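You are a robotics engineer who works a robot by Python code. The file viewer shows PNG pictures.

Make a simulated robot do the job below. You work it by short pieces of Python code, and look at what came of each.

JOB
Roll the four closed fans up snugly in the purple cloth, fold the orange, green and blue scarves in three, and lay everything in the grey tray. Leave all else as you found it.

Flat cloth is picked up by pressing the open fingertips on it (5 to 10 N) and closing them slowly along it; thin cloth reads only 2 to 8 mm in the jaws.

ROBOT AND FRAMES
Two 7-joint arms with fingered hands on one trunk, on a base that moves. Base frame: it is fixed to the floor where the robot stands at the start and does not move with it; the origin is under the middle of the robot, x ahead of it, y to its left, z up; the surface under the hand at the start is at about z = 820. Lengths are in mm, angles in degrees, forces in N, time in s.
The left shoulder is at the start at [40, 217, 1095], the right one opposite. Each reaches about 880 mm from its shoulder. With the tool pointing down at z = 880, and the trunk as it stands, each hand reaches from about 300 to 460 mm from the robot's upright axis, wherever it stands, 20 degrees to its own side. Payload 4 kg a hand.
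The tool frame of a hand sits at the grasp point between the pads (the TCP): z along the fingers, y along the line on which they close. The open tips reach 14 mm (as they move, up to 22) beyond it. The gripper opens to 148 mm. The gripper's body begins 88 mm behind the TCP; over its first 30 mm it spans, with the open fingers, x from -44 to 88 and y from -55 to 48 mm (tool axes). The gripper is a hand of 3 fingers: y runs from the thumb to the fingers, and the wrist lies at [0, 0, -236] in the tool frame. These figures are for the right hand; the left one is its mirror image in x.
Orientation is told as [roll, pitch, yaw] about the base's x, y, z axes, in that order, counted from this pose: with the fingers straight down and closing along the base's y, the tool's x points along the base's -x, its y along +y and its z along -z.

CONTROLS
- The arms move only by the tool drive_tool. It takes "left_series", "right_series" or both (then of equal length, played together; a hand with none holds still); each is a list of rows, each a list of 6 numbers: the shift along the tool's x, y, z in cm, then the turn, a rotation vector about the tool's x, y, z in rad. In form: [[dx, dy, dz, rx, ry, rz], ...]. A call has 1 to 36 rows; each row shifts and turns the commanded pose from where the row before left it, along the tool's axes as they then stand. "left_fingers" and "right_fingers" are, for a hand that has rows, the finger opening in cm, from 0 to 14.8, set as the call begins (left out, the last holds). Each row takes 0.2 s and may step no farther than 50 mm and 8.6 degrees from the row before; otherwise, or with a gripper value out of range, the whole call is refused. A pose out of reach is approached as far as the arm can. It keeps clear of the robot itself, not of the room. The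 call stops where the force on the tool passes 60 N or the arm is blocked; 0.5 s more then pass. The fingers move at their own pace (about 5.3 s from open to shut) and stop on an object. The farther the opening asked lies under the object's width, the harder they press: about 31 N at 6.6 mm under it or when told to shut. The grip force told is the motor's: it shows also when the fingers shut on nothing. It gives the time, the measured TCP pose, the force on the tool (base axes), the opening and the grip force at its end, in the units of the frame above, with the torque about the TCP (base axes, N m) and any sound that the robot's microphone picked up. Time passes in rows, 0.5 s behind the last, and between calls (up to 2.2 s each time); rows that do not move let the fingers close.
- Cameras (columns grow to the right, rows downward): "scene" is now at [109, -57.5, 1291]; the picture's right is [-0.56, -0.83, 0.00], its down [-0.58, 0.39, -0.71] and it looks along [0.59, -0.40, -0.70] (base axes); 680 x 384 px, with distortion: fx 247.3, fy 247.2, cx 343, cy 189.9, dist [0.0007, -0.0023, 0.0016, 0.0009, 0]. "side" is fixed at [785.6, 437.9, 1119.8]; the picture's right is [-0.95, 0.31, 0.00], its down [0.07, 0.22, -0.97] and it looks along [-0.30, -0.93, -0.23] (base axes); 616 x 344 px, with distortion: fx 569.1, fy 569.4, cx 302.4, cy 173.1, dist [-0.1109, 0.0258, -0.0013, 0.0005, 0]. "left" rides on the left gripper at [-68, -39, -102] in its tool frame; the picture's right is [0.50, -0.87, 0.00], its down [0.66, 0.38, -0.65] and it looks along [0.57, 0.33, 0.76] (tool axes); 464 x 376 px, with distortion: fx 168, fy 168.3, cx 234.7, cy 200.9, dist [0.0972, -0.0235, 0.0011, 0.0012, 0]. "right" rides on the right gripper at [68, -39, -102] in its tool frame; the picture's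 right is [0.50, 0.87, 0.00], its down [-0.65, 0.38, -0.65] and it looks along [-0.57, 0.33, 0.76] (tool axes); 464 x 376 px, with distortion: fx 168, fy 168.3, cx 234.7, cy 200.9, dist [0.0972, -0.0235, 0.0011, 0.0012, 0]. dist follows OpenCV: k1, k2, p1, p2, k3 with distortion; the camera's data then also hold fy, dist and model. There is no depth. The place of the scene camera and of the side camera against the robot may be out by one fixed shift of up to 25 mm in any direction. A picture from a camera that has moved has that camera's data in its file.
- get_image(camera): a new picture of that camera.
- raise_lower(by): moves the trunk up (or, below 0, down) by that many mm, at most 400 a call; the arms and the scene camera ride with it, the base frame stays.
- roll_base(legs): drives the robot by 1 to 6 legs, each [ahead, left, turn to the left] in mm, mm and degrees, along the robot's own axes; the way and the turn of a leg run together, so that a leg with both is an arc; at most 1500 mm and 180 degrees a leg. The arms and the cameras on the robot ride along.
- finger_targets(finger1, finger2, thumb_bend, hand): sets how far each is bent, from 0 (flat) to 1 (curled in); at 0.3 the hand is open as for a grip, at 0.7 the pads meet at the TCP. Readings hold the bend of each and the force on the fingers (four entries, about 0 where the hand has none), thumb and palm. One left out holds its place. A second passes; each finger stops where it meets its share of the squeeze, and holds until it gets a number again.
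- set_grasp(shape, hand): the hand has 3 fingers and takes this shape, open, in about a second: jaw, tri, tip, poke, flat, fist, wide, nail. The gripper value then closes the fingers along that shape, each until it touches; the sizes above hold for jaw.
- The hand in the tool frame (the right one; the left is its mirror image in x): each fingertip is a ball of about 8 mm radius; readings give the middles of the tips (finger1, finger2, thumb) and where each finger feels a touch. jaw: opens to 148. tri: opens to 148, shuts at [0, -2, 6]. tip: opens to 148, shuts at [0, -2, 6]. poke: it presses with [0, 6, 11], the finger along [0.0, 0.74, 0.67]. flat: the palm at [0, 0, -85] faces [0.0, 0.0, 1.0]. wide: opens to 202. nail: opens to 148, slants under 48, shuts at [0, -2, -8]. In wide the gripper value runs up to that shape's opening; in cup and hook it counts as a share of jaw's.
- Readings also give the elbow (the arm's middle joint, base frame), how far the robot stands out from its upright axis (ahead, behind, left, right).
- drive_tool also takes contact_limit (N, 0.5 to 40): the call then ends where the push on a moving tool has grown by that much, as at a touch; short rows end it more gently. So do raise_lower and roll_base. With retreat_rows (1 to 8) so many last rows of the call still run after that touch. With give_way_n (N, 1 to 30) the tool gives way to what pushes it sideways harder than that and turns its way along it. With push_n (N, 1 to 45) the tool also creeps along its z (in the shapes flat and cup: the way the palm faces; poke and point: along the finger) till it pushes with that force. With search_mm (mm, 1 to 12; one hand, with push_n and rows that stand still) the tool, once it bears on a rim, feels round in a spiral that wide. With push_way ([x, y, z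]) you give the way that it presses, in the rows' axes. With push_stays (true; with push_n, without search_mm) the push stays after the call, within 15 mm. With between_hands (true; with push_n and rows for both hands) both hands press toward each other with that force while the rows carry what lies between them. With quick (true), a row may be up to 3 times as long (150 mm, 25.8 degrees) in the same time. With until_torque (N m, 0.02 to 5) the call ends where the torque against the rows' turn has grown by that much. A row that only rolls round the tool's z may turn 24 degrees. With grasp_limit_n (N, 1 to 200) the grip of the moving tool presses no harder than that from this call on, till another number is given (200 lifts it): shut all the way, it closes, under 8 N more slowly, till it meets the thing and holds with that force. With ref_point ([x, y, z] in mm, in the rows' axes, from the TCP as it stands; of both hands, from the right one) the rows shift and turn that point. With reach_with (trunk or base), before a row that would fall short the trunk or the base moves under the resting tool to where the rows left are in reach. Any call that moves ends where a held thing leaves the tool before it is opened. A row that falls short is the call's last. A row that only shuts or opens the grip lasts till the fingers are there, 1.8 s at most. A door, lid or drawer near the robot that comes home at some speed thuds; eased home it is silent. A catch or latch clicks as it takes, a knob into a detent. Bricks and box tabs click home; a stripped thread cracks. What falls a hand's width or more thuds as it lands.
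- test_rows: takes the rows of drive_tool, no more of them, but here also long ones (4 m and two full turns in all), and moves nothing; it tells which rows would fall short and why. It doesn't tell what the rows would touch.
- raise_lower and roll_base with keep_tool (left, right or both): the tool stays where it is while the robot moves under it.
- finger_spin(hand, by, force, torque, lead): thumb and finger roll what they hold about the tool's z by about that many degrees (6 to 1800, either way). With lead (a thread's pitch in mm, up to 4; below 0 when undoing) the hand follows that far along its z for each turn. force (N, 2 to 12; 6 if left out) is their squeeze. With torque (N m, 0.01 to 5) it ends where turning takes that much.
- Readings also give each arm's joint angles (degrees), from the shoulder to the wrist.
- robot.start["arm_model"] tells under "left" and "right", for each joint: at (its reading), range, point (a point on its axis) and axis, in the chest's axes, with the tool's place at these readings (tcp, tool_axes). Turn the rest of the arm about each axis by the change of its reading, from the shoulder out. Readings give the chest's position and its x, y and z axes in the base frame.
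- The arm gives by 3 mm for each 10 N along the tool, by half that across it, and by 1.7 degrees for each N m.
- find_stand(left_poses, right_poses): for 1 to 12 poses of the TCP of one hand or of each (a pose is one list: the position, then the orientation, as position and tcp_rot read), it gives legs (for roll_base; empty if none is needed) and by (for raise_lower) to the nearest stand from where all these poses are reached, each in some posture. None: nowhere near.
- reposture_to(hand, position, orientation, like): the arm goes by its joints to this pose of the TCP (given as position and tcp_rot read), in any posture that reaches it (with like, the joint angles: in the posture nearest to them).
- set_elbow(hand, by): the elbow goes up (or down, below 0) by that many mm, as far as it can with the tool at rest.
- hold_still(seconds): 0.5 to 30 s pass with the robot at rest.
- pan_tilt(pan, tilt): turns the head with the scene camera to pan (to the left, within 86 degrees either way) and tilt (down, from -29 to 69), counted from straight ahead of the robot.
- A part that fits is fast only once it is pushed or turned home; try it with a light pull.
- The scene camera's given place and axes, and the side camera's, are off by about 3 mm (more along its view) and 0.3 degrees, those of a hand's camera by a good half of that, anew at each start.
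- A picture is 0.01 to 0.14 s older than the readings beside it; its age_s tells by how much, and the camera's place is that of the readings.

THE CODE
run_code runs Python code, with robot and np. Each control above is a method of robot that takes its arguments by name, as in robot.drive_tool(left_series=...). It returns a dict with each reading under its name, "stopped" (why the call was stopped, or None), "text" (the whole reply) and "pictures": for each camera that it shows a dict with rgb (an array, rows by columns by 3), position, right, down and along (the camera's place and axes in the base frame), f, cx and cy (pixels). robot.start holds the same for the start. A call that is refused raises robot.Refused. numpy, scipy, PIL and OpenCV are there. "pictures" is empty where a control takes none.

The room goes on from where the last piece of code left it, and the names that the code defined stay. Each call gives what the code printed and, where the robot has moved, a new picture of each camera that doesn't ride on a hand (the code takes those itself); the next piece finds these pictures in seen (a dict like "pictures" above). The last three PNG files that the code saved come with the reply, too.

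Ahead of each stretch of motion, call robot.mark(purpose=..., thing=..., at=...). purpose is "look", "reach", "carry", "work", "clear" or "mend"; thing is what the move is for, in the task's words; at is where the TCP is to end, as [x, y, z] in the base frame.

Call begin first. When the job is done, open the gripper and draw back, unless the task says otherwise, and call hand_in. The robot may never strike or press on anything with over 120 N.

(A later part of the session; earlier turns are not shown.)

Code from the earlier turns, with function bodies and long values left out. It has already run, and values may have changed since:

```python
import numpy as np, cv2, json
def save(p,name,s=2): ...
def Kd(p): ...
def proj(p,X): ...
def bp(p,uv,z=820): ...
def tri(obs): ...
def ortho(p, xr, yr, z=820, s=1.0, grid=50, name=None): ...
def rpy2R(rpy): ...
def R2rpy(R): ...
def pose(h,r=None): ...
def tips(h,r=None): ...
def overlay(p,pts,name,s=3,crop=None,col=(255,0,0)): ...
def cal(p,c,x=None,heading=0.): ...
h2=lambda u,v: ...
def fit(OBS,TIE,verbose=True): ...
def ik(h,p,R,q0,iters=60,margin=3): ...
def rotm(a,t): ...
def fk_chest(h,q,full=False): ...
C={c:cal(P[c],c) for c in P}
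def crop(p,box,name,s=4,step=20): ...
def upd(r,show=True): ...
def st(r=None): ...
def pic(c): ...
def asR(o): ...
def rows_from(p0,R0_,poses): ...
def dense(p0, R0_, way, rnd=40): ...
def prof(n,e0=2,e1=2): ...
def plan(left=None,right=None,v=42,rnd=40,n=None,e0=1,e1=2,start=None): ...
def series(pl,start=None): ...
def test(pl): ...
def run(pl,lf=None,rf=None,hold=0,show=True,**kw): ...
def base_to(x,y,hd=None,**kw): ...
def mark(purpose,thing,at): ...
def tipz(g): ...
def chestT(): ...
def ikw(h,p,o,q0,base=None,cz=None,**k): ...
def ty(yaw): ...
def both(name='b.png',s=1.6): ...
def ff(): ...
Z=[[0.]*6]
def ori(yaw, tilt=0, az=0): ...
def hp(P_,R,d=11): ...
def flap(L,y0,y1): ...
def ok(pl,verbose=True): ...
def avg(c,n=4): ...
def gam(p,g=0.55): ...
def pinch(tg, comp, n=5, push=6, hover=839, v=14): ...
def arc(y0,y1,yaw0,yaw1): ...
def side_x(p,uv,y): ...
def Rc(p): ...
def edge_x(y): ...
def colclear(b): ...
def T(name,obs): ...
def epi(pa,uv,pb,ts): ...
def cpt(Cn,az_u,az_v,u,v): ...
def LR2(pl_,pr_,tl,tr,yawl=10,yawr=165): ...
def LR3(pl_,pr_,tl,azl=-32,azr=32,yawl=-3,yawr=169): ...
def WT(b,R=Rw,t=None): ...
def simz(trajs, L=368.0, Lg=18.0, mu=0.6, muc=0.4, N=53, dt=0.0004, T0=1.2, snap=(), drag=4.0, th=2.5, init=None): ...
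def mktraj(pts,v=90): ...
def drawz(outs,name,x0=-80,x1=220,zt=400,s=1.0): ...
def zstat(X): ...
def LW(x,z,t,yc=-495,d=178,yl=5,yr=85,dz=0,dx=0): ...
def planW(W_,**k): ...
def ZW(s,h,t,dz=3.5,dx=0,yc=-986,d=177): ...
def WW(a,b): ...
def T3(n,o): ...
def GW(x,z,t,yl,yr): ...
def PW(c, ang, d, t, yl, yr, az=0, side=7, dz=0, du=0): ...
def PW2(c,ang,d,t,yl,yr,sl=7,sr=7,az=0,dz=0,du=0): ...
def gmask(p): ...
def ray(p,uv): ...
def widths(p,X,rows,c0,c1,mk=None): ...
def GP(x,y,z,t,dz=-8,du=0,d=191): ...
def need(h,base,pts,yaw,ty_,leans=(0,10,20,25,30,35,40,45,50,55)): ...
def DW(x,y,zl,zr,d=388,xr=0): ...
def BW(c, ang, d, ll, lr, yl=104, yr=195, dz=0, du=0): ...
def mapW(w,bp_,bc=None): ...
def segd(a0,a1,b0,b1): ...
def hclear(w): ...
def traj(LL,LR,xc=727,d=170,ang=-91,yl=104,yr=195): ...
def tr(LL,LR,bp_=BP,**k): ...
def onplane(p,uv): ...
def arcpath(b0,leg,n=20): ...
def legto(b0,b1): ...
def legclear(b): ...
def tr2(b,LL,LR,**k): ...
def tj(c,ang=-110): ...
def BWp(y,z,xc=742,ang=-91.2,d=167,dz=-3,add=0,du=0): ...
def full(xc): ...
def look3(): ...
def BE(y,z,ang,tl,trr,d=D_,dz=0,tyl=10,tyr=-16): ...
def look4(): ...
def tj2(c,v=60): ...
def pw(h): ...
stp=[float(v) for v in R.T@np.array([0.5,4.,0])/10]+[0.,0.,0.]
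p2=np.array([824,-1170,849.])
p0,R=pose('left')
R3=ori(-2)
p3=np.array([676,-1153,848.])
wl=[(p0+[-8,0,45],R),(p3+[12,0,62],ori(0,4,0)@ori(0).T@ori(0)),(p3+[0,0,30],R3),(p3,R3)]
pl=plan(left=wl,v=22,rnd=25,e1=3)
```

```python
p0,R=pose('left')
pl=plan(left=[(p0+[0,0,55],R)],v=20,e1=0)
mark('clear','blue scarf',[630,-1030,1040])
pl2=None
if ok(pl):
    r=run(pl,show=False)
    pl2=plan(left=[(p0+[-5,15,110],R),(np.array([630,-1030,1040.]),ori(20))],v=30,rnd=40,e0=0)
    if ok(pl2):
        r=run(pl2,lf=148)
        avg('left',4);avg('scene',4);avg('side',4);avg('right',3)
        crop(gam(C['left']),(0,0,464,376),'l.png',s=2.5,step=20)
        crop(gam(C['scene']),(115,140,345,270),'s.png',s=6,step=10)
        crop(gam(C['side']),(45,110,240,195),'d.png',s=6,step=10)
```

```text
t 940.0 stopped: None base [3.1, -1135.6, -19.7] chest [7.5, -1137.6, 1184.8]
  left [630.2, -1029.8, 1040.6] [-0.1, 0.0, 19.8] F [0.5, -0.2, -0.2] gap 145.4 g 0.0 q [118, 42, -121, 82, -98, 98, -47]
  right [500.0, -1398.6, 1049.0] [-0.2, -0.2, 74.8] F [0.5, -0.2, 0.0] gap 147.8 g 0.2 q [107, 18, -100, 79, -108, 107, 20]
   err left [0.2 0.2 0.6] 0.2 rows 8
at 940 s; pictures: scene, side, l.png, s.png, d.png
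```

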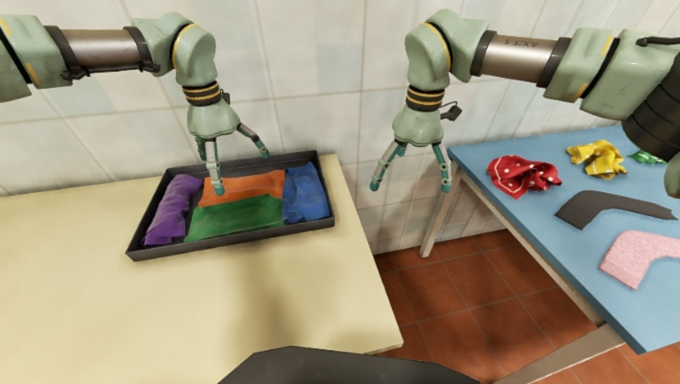

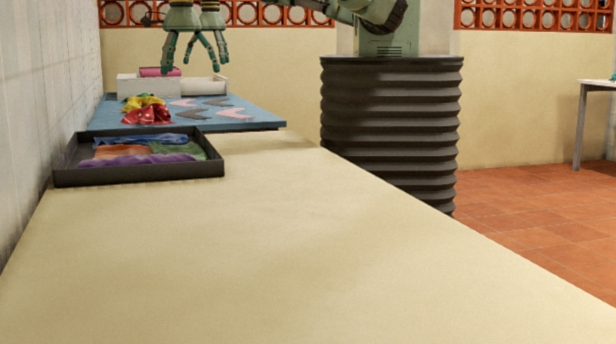

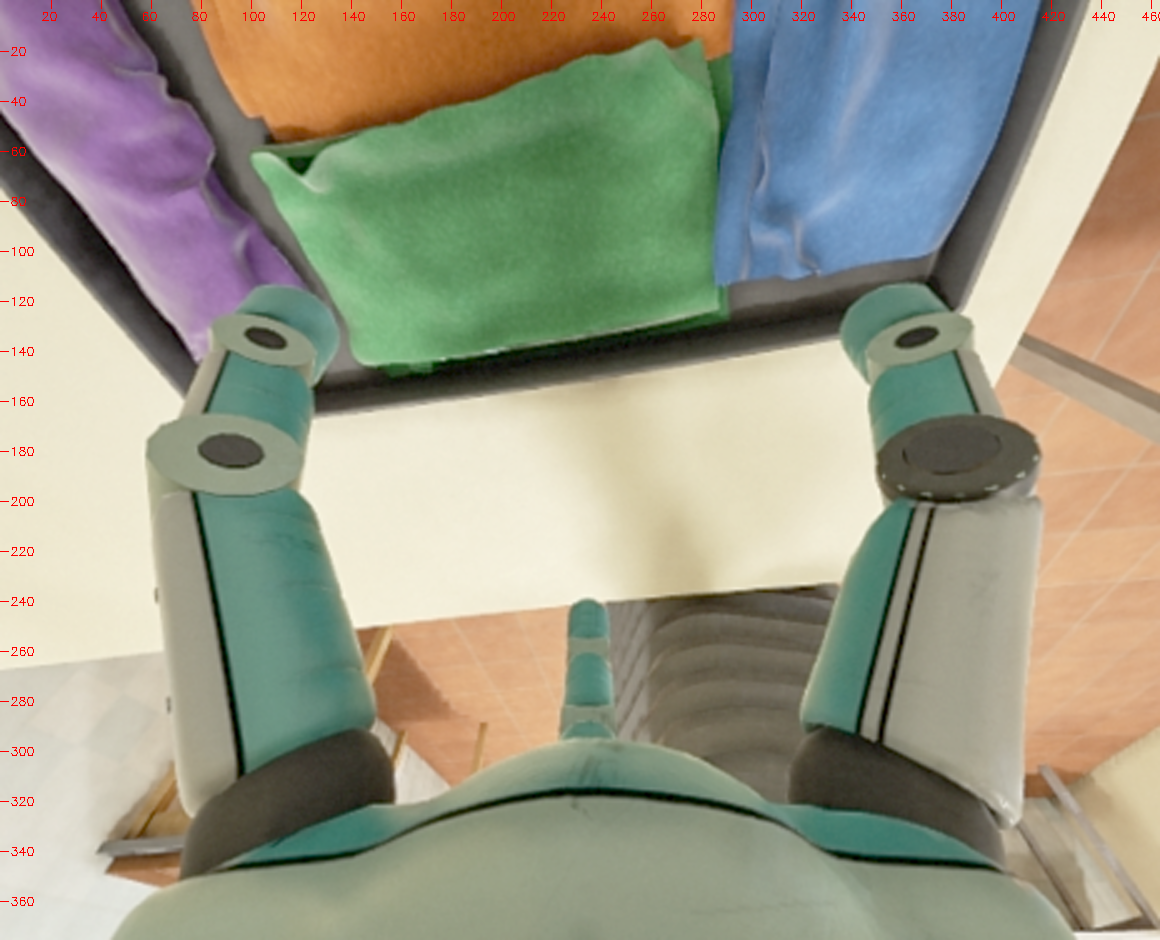

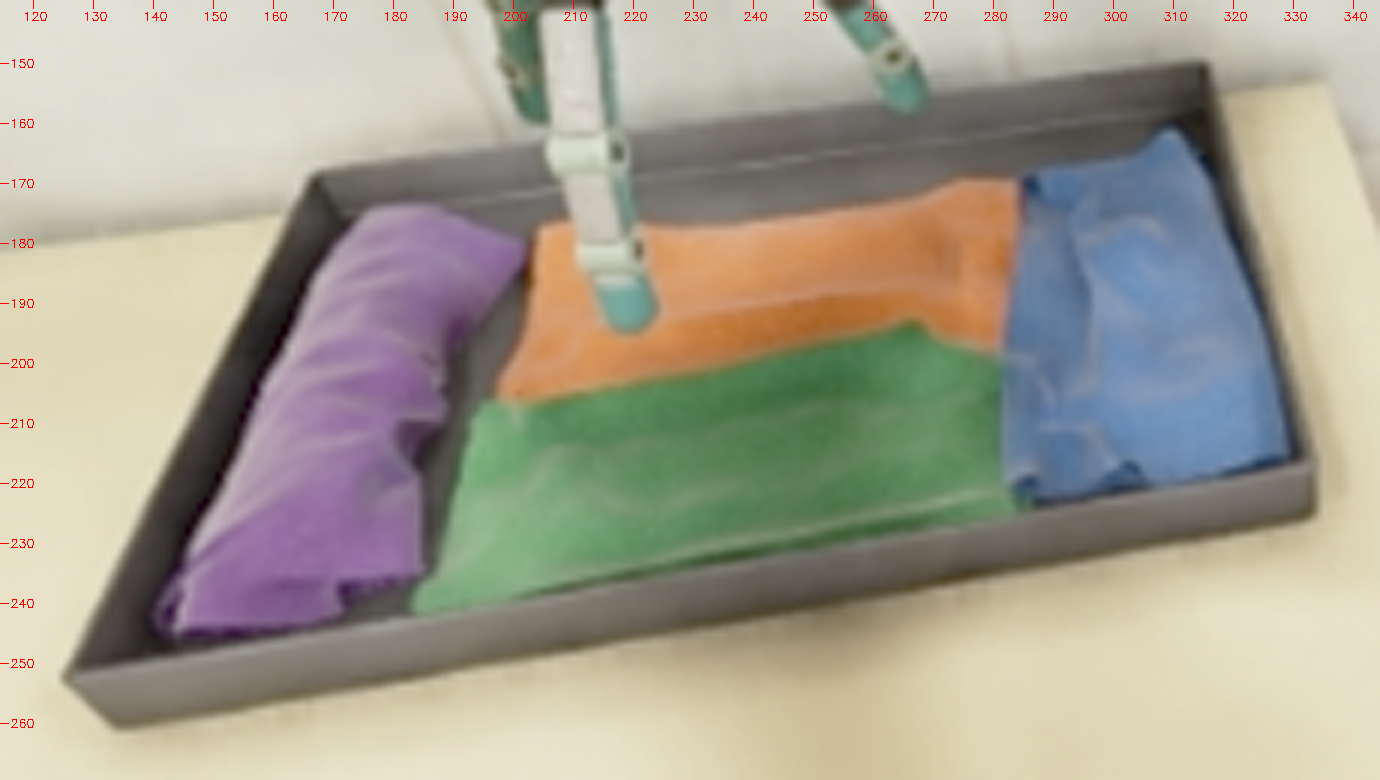

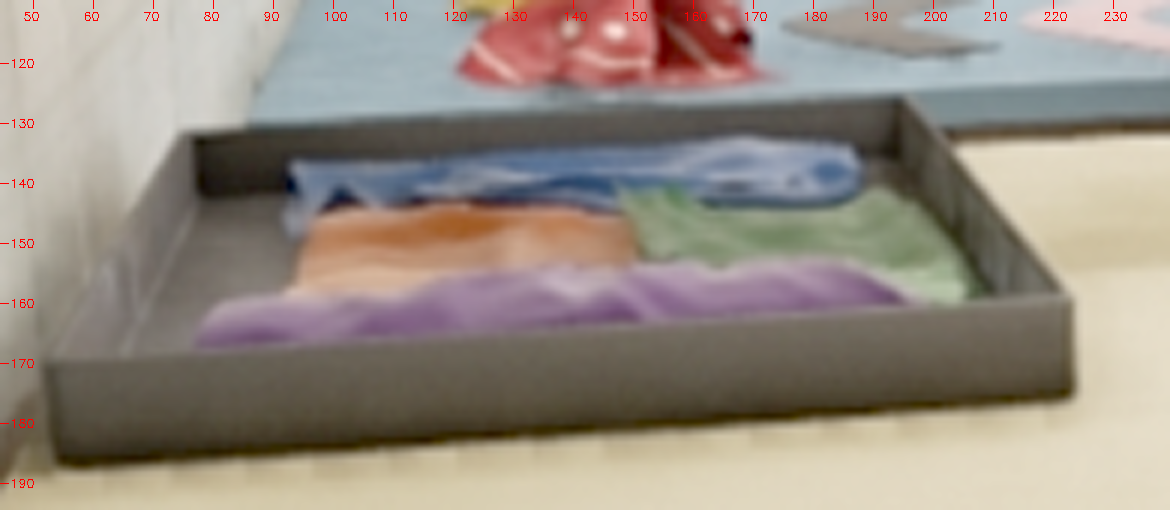

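```python
avg('scene',8);avg('left',6)
ortho(gam(C['scene'],0.7),(560,950),(-1290,-720),z=842,s=2.2,grid=50,name='o.png')
ortho(gam(C['left'],0.7),(560,860),(-1290,-720),z=845,s=2.2,grid=50,name='o2.png')
crop(gam(C['left'],0.7),(0,0,150,170),'l.png',s=6,step=20)
```

```text
at 940 s; pictures: o.png, o2.png, l.png
```

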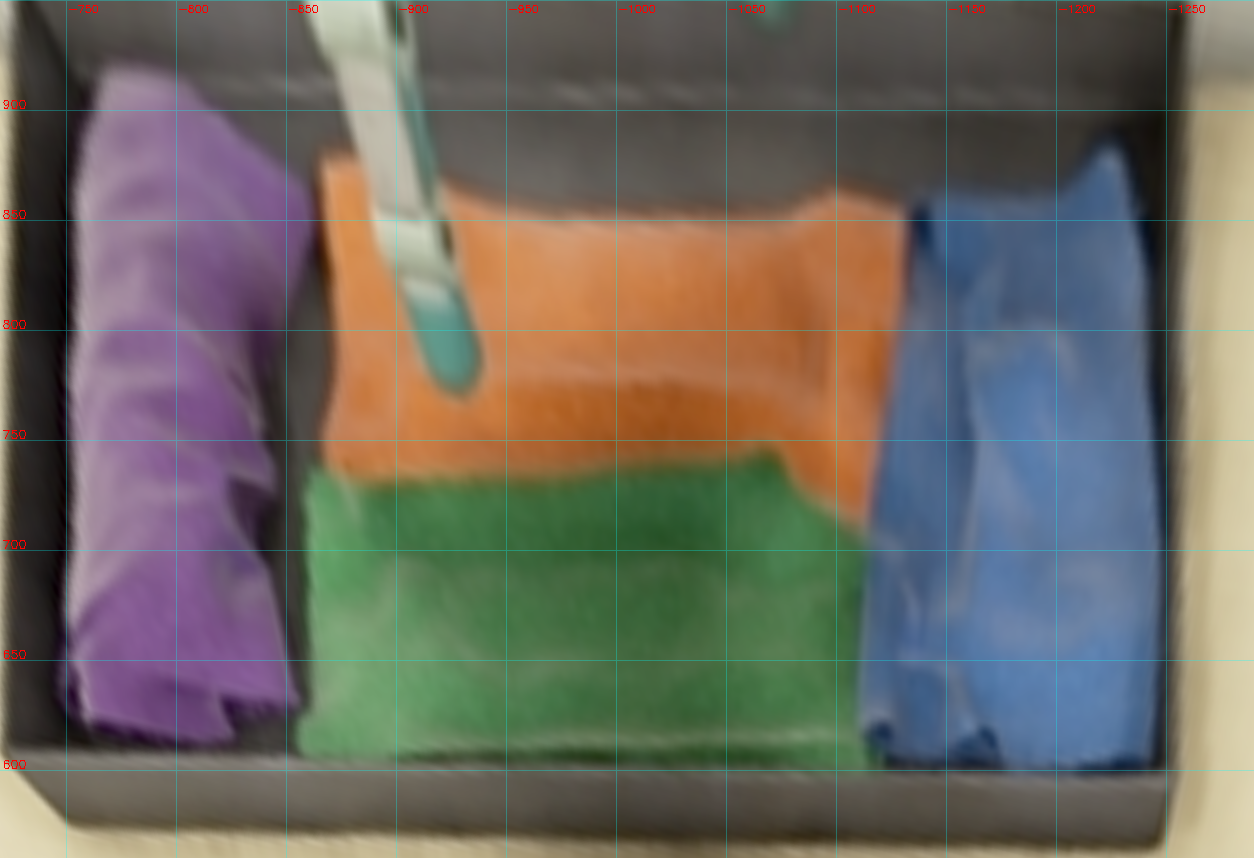

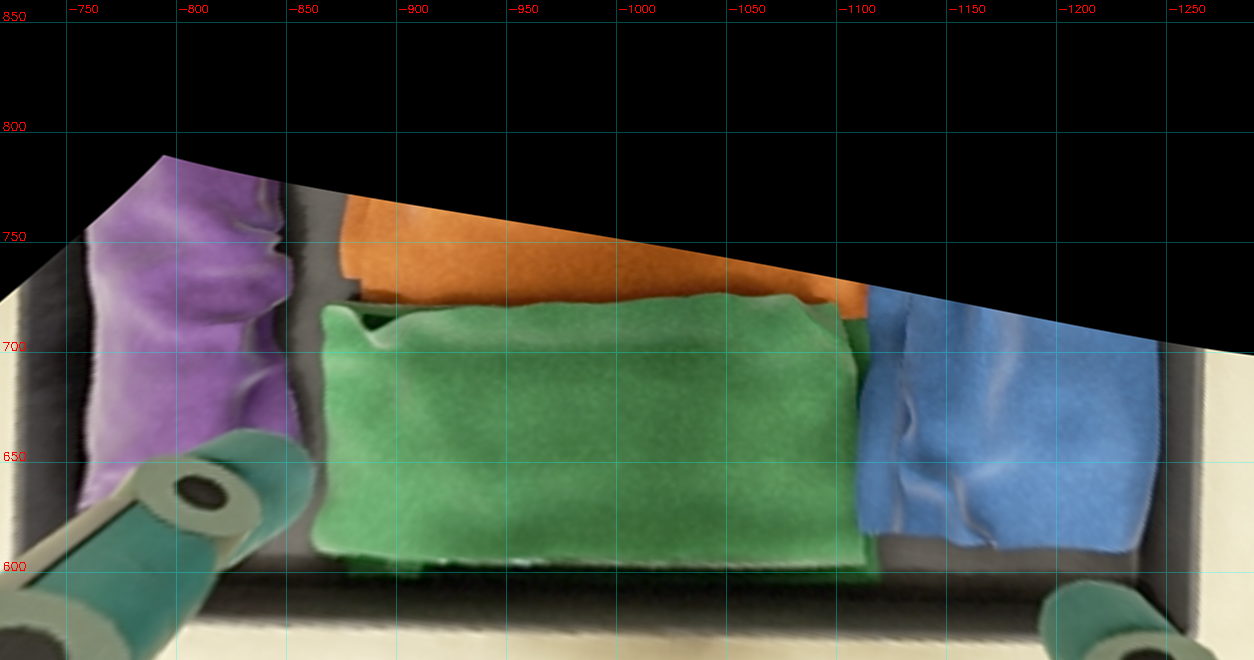

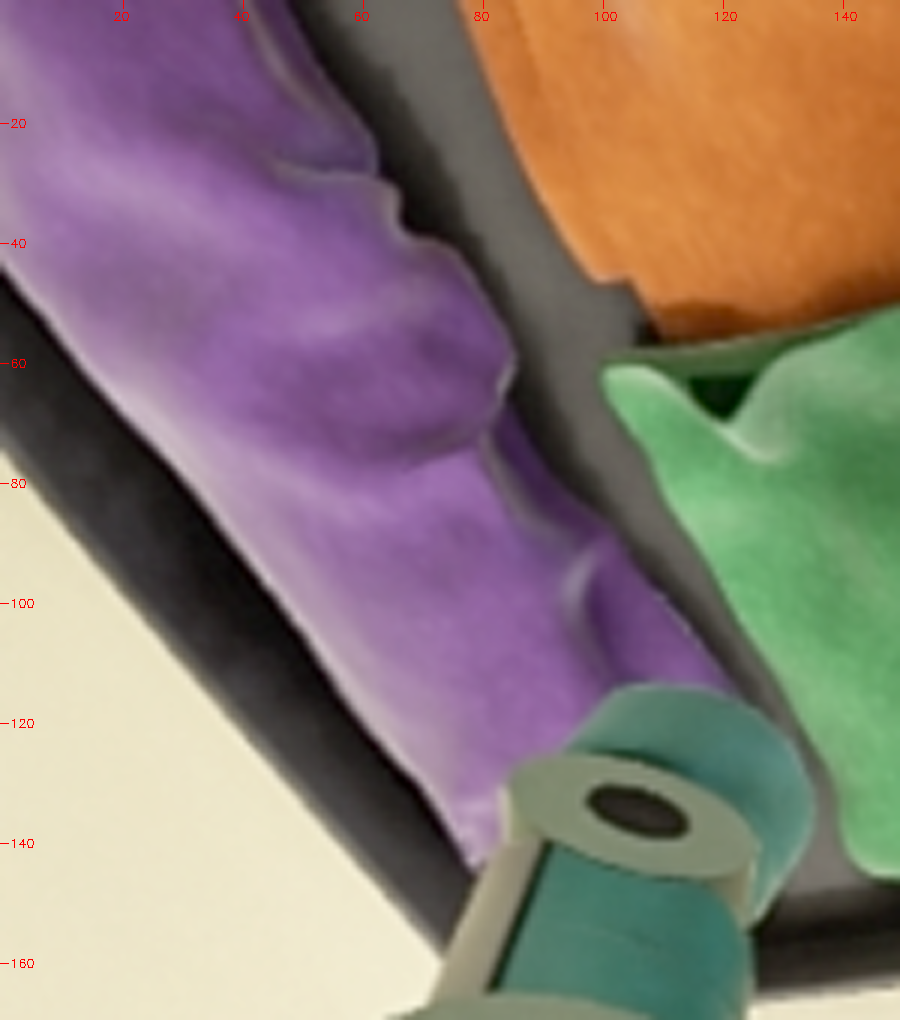

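```python
tg=np.array([490,-1000,1060.])
pl=plan(left=[(tg,ori(10))],v=32)
mark('clear','grey tray',tg)
if ok(pl): r=run(pl)
avg('scene',4);crop(gam(C['scene'],0.75),(100,120,360,280),'s.png',s=5,step=20)
```

```text
t 941.8 stopped: None base [3.1, -1135.6, -19.7] chest [6.9, -1137.2, 1184.8]
  left [490.2, -1000.6, 1060.1] [0.0, -0.2, 10.3] F [0.2, 0.2, -0.2] gap 145.4 g 0.1 q [129, 56, -119, 118, -102, 101, -36]
  right [500.0, -1398.7, 1049.0] [-0.2, -0.2, 74.8] F [0.3, -0.4, 0.1] gap 147.8 g 0.0 q [107, 18, -100, 79, -108, 107, 20]
   err left [ 0.2 -0.6  0.1] 0.4 rows 6
at 942 s; pictures: scene, side, s.png
```

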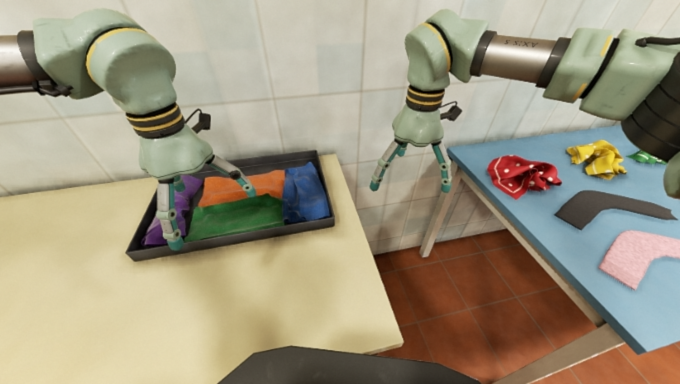

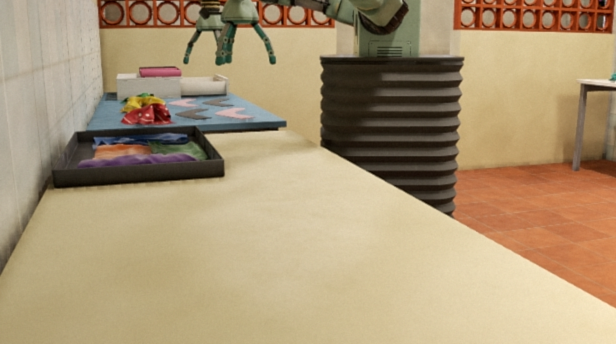

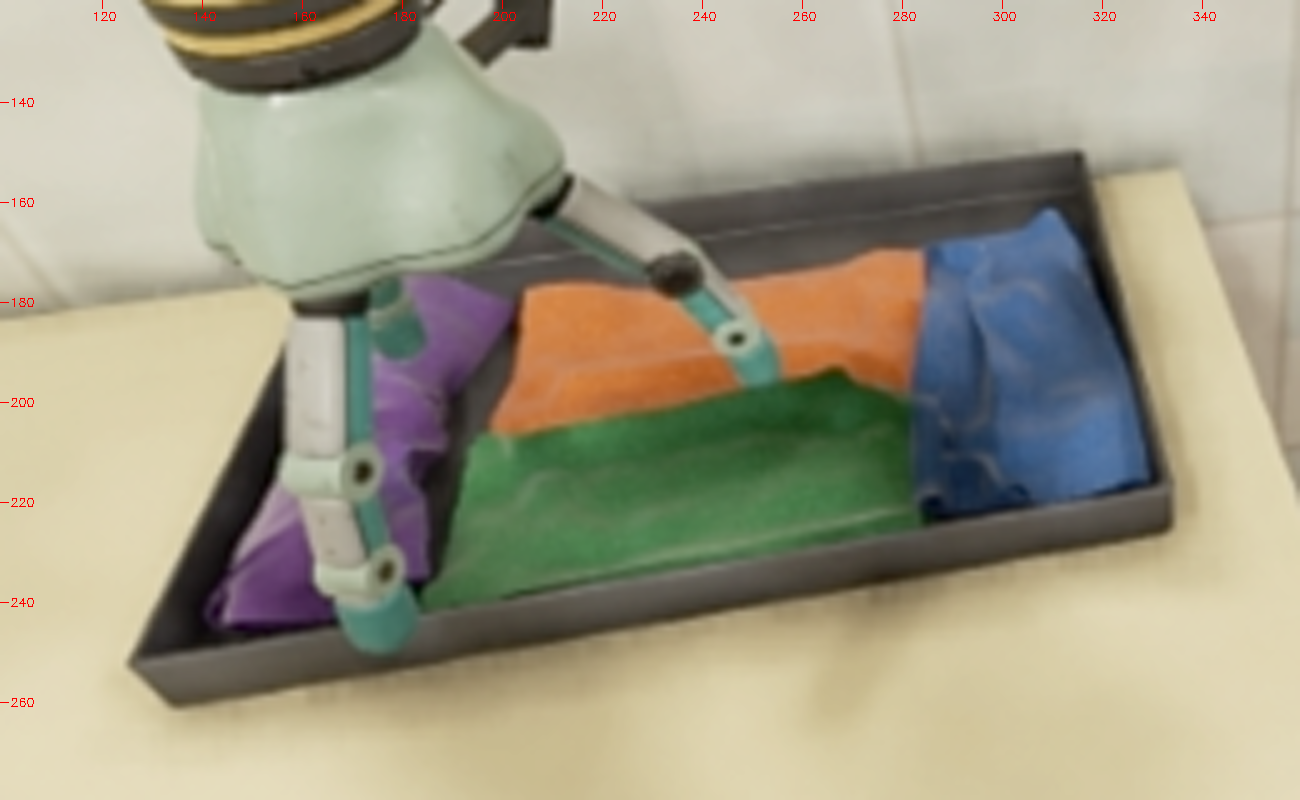

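Request:
hand_in()

```text
Handed in.
```

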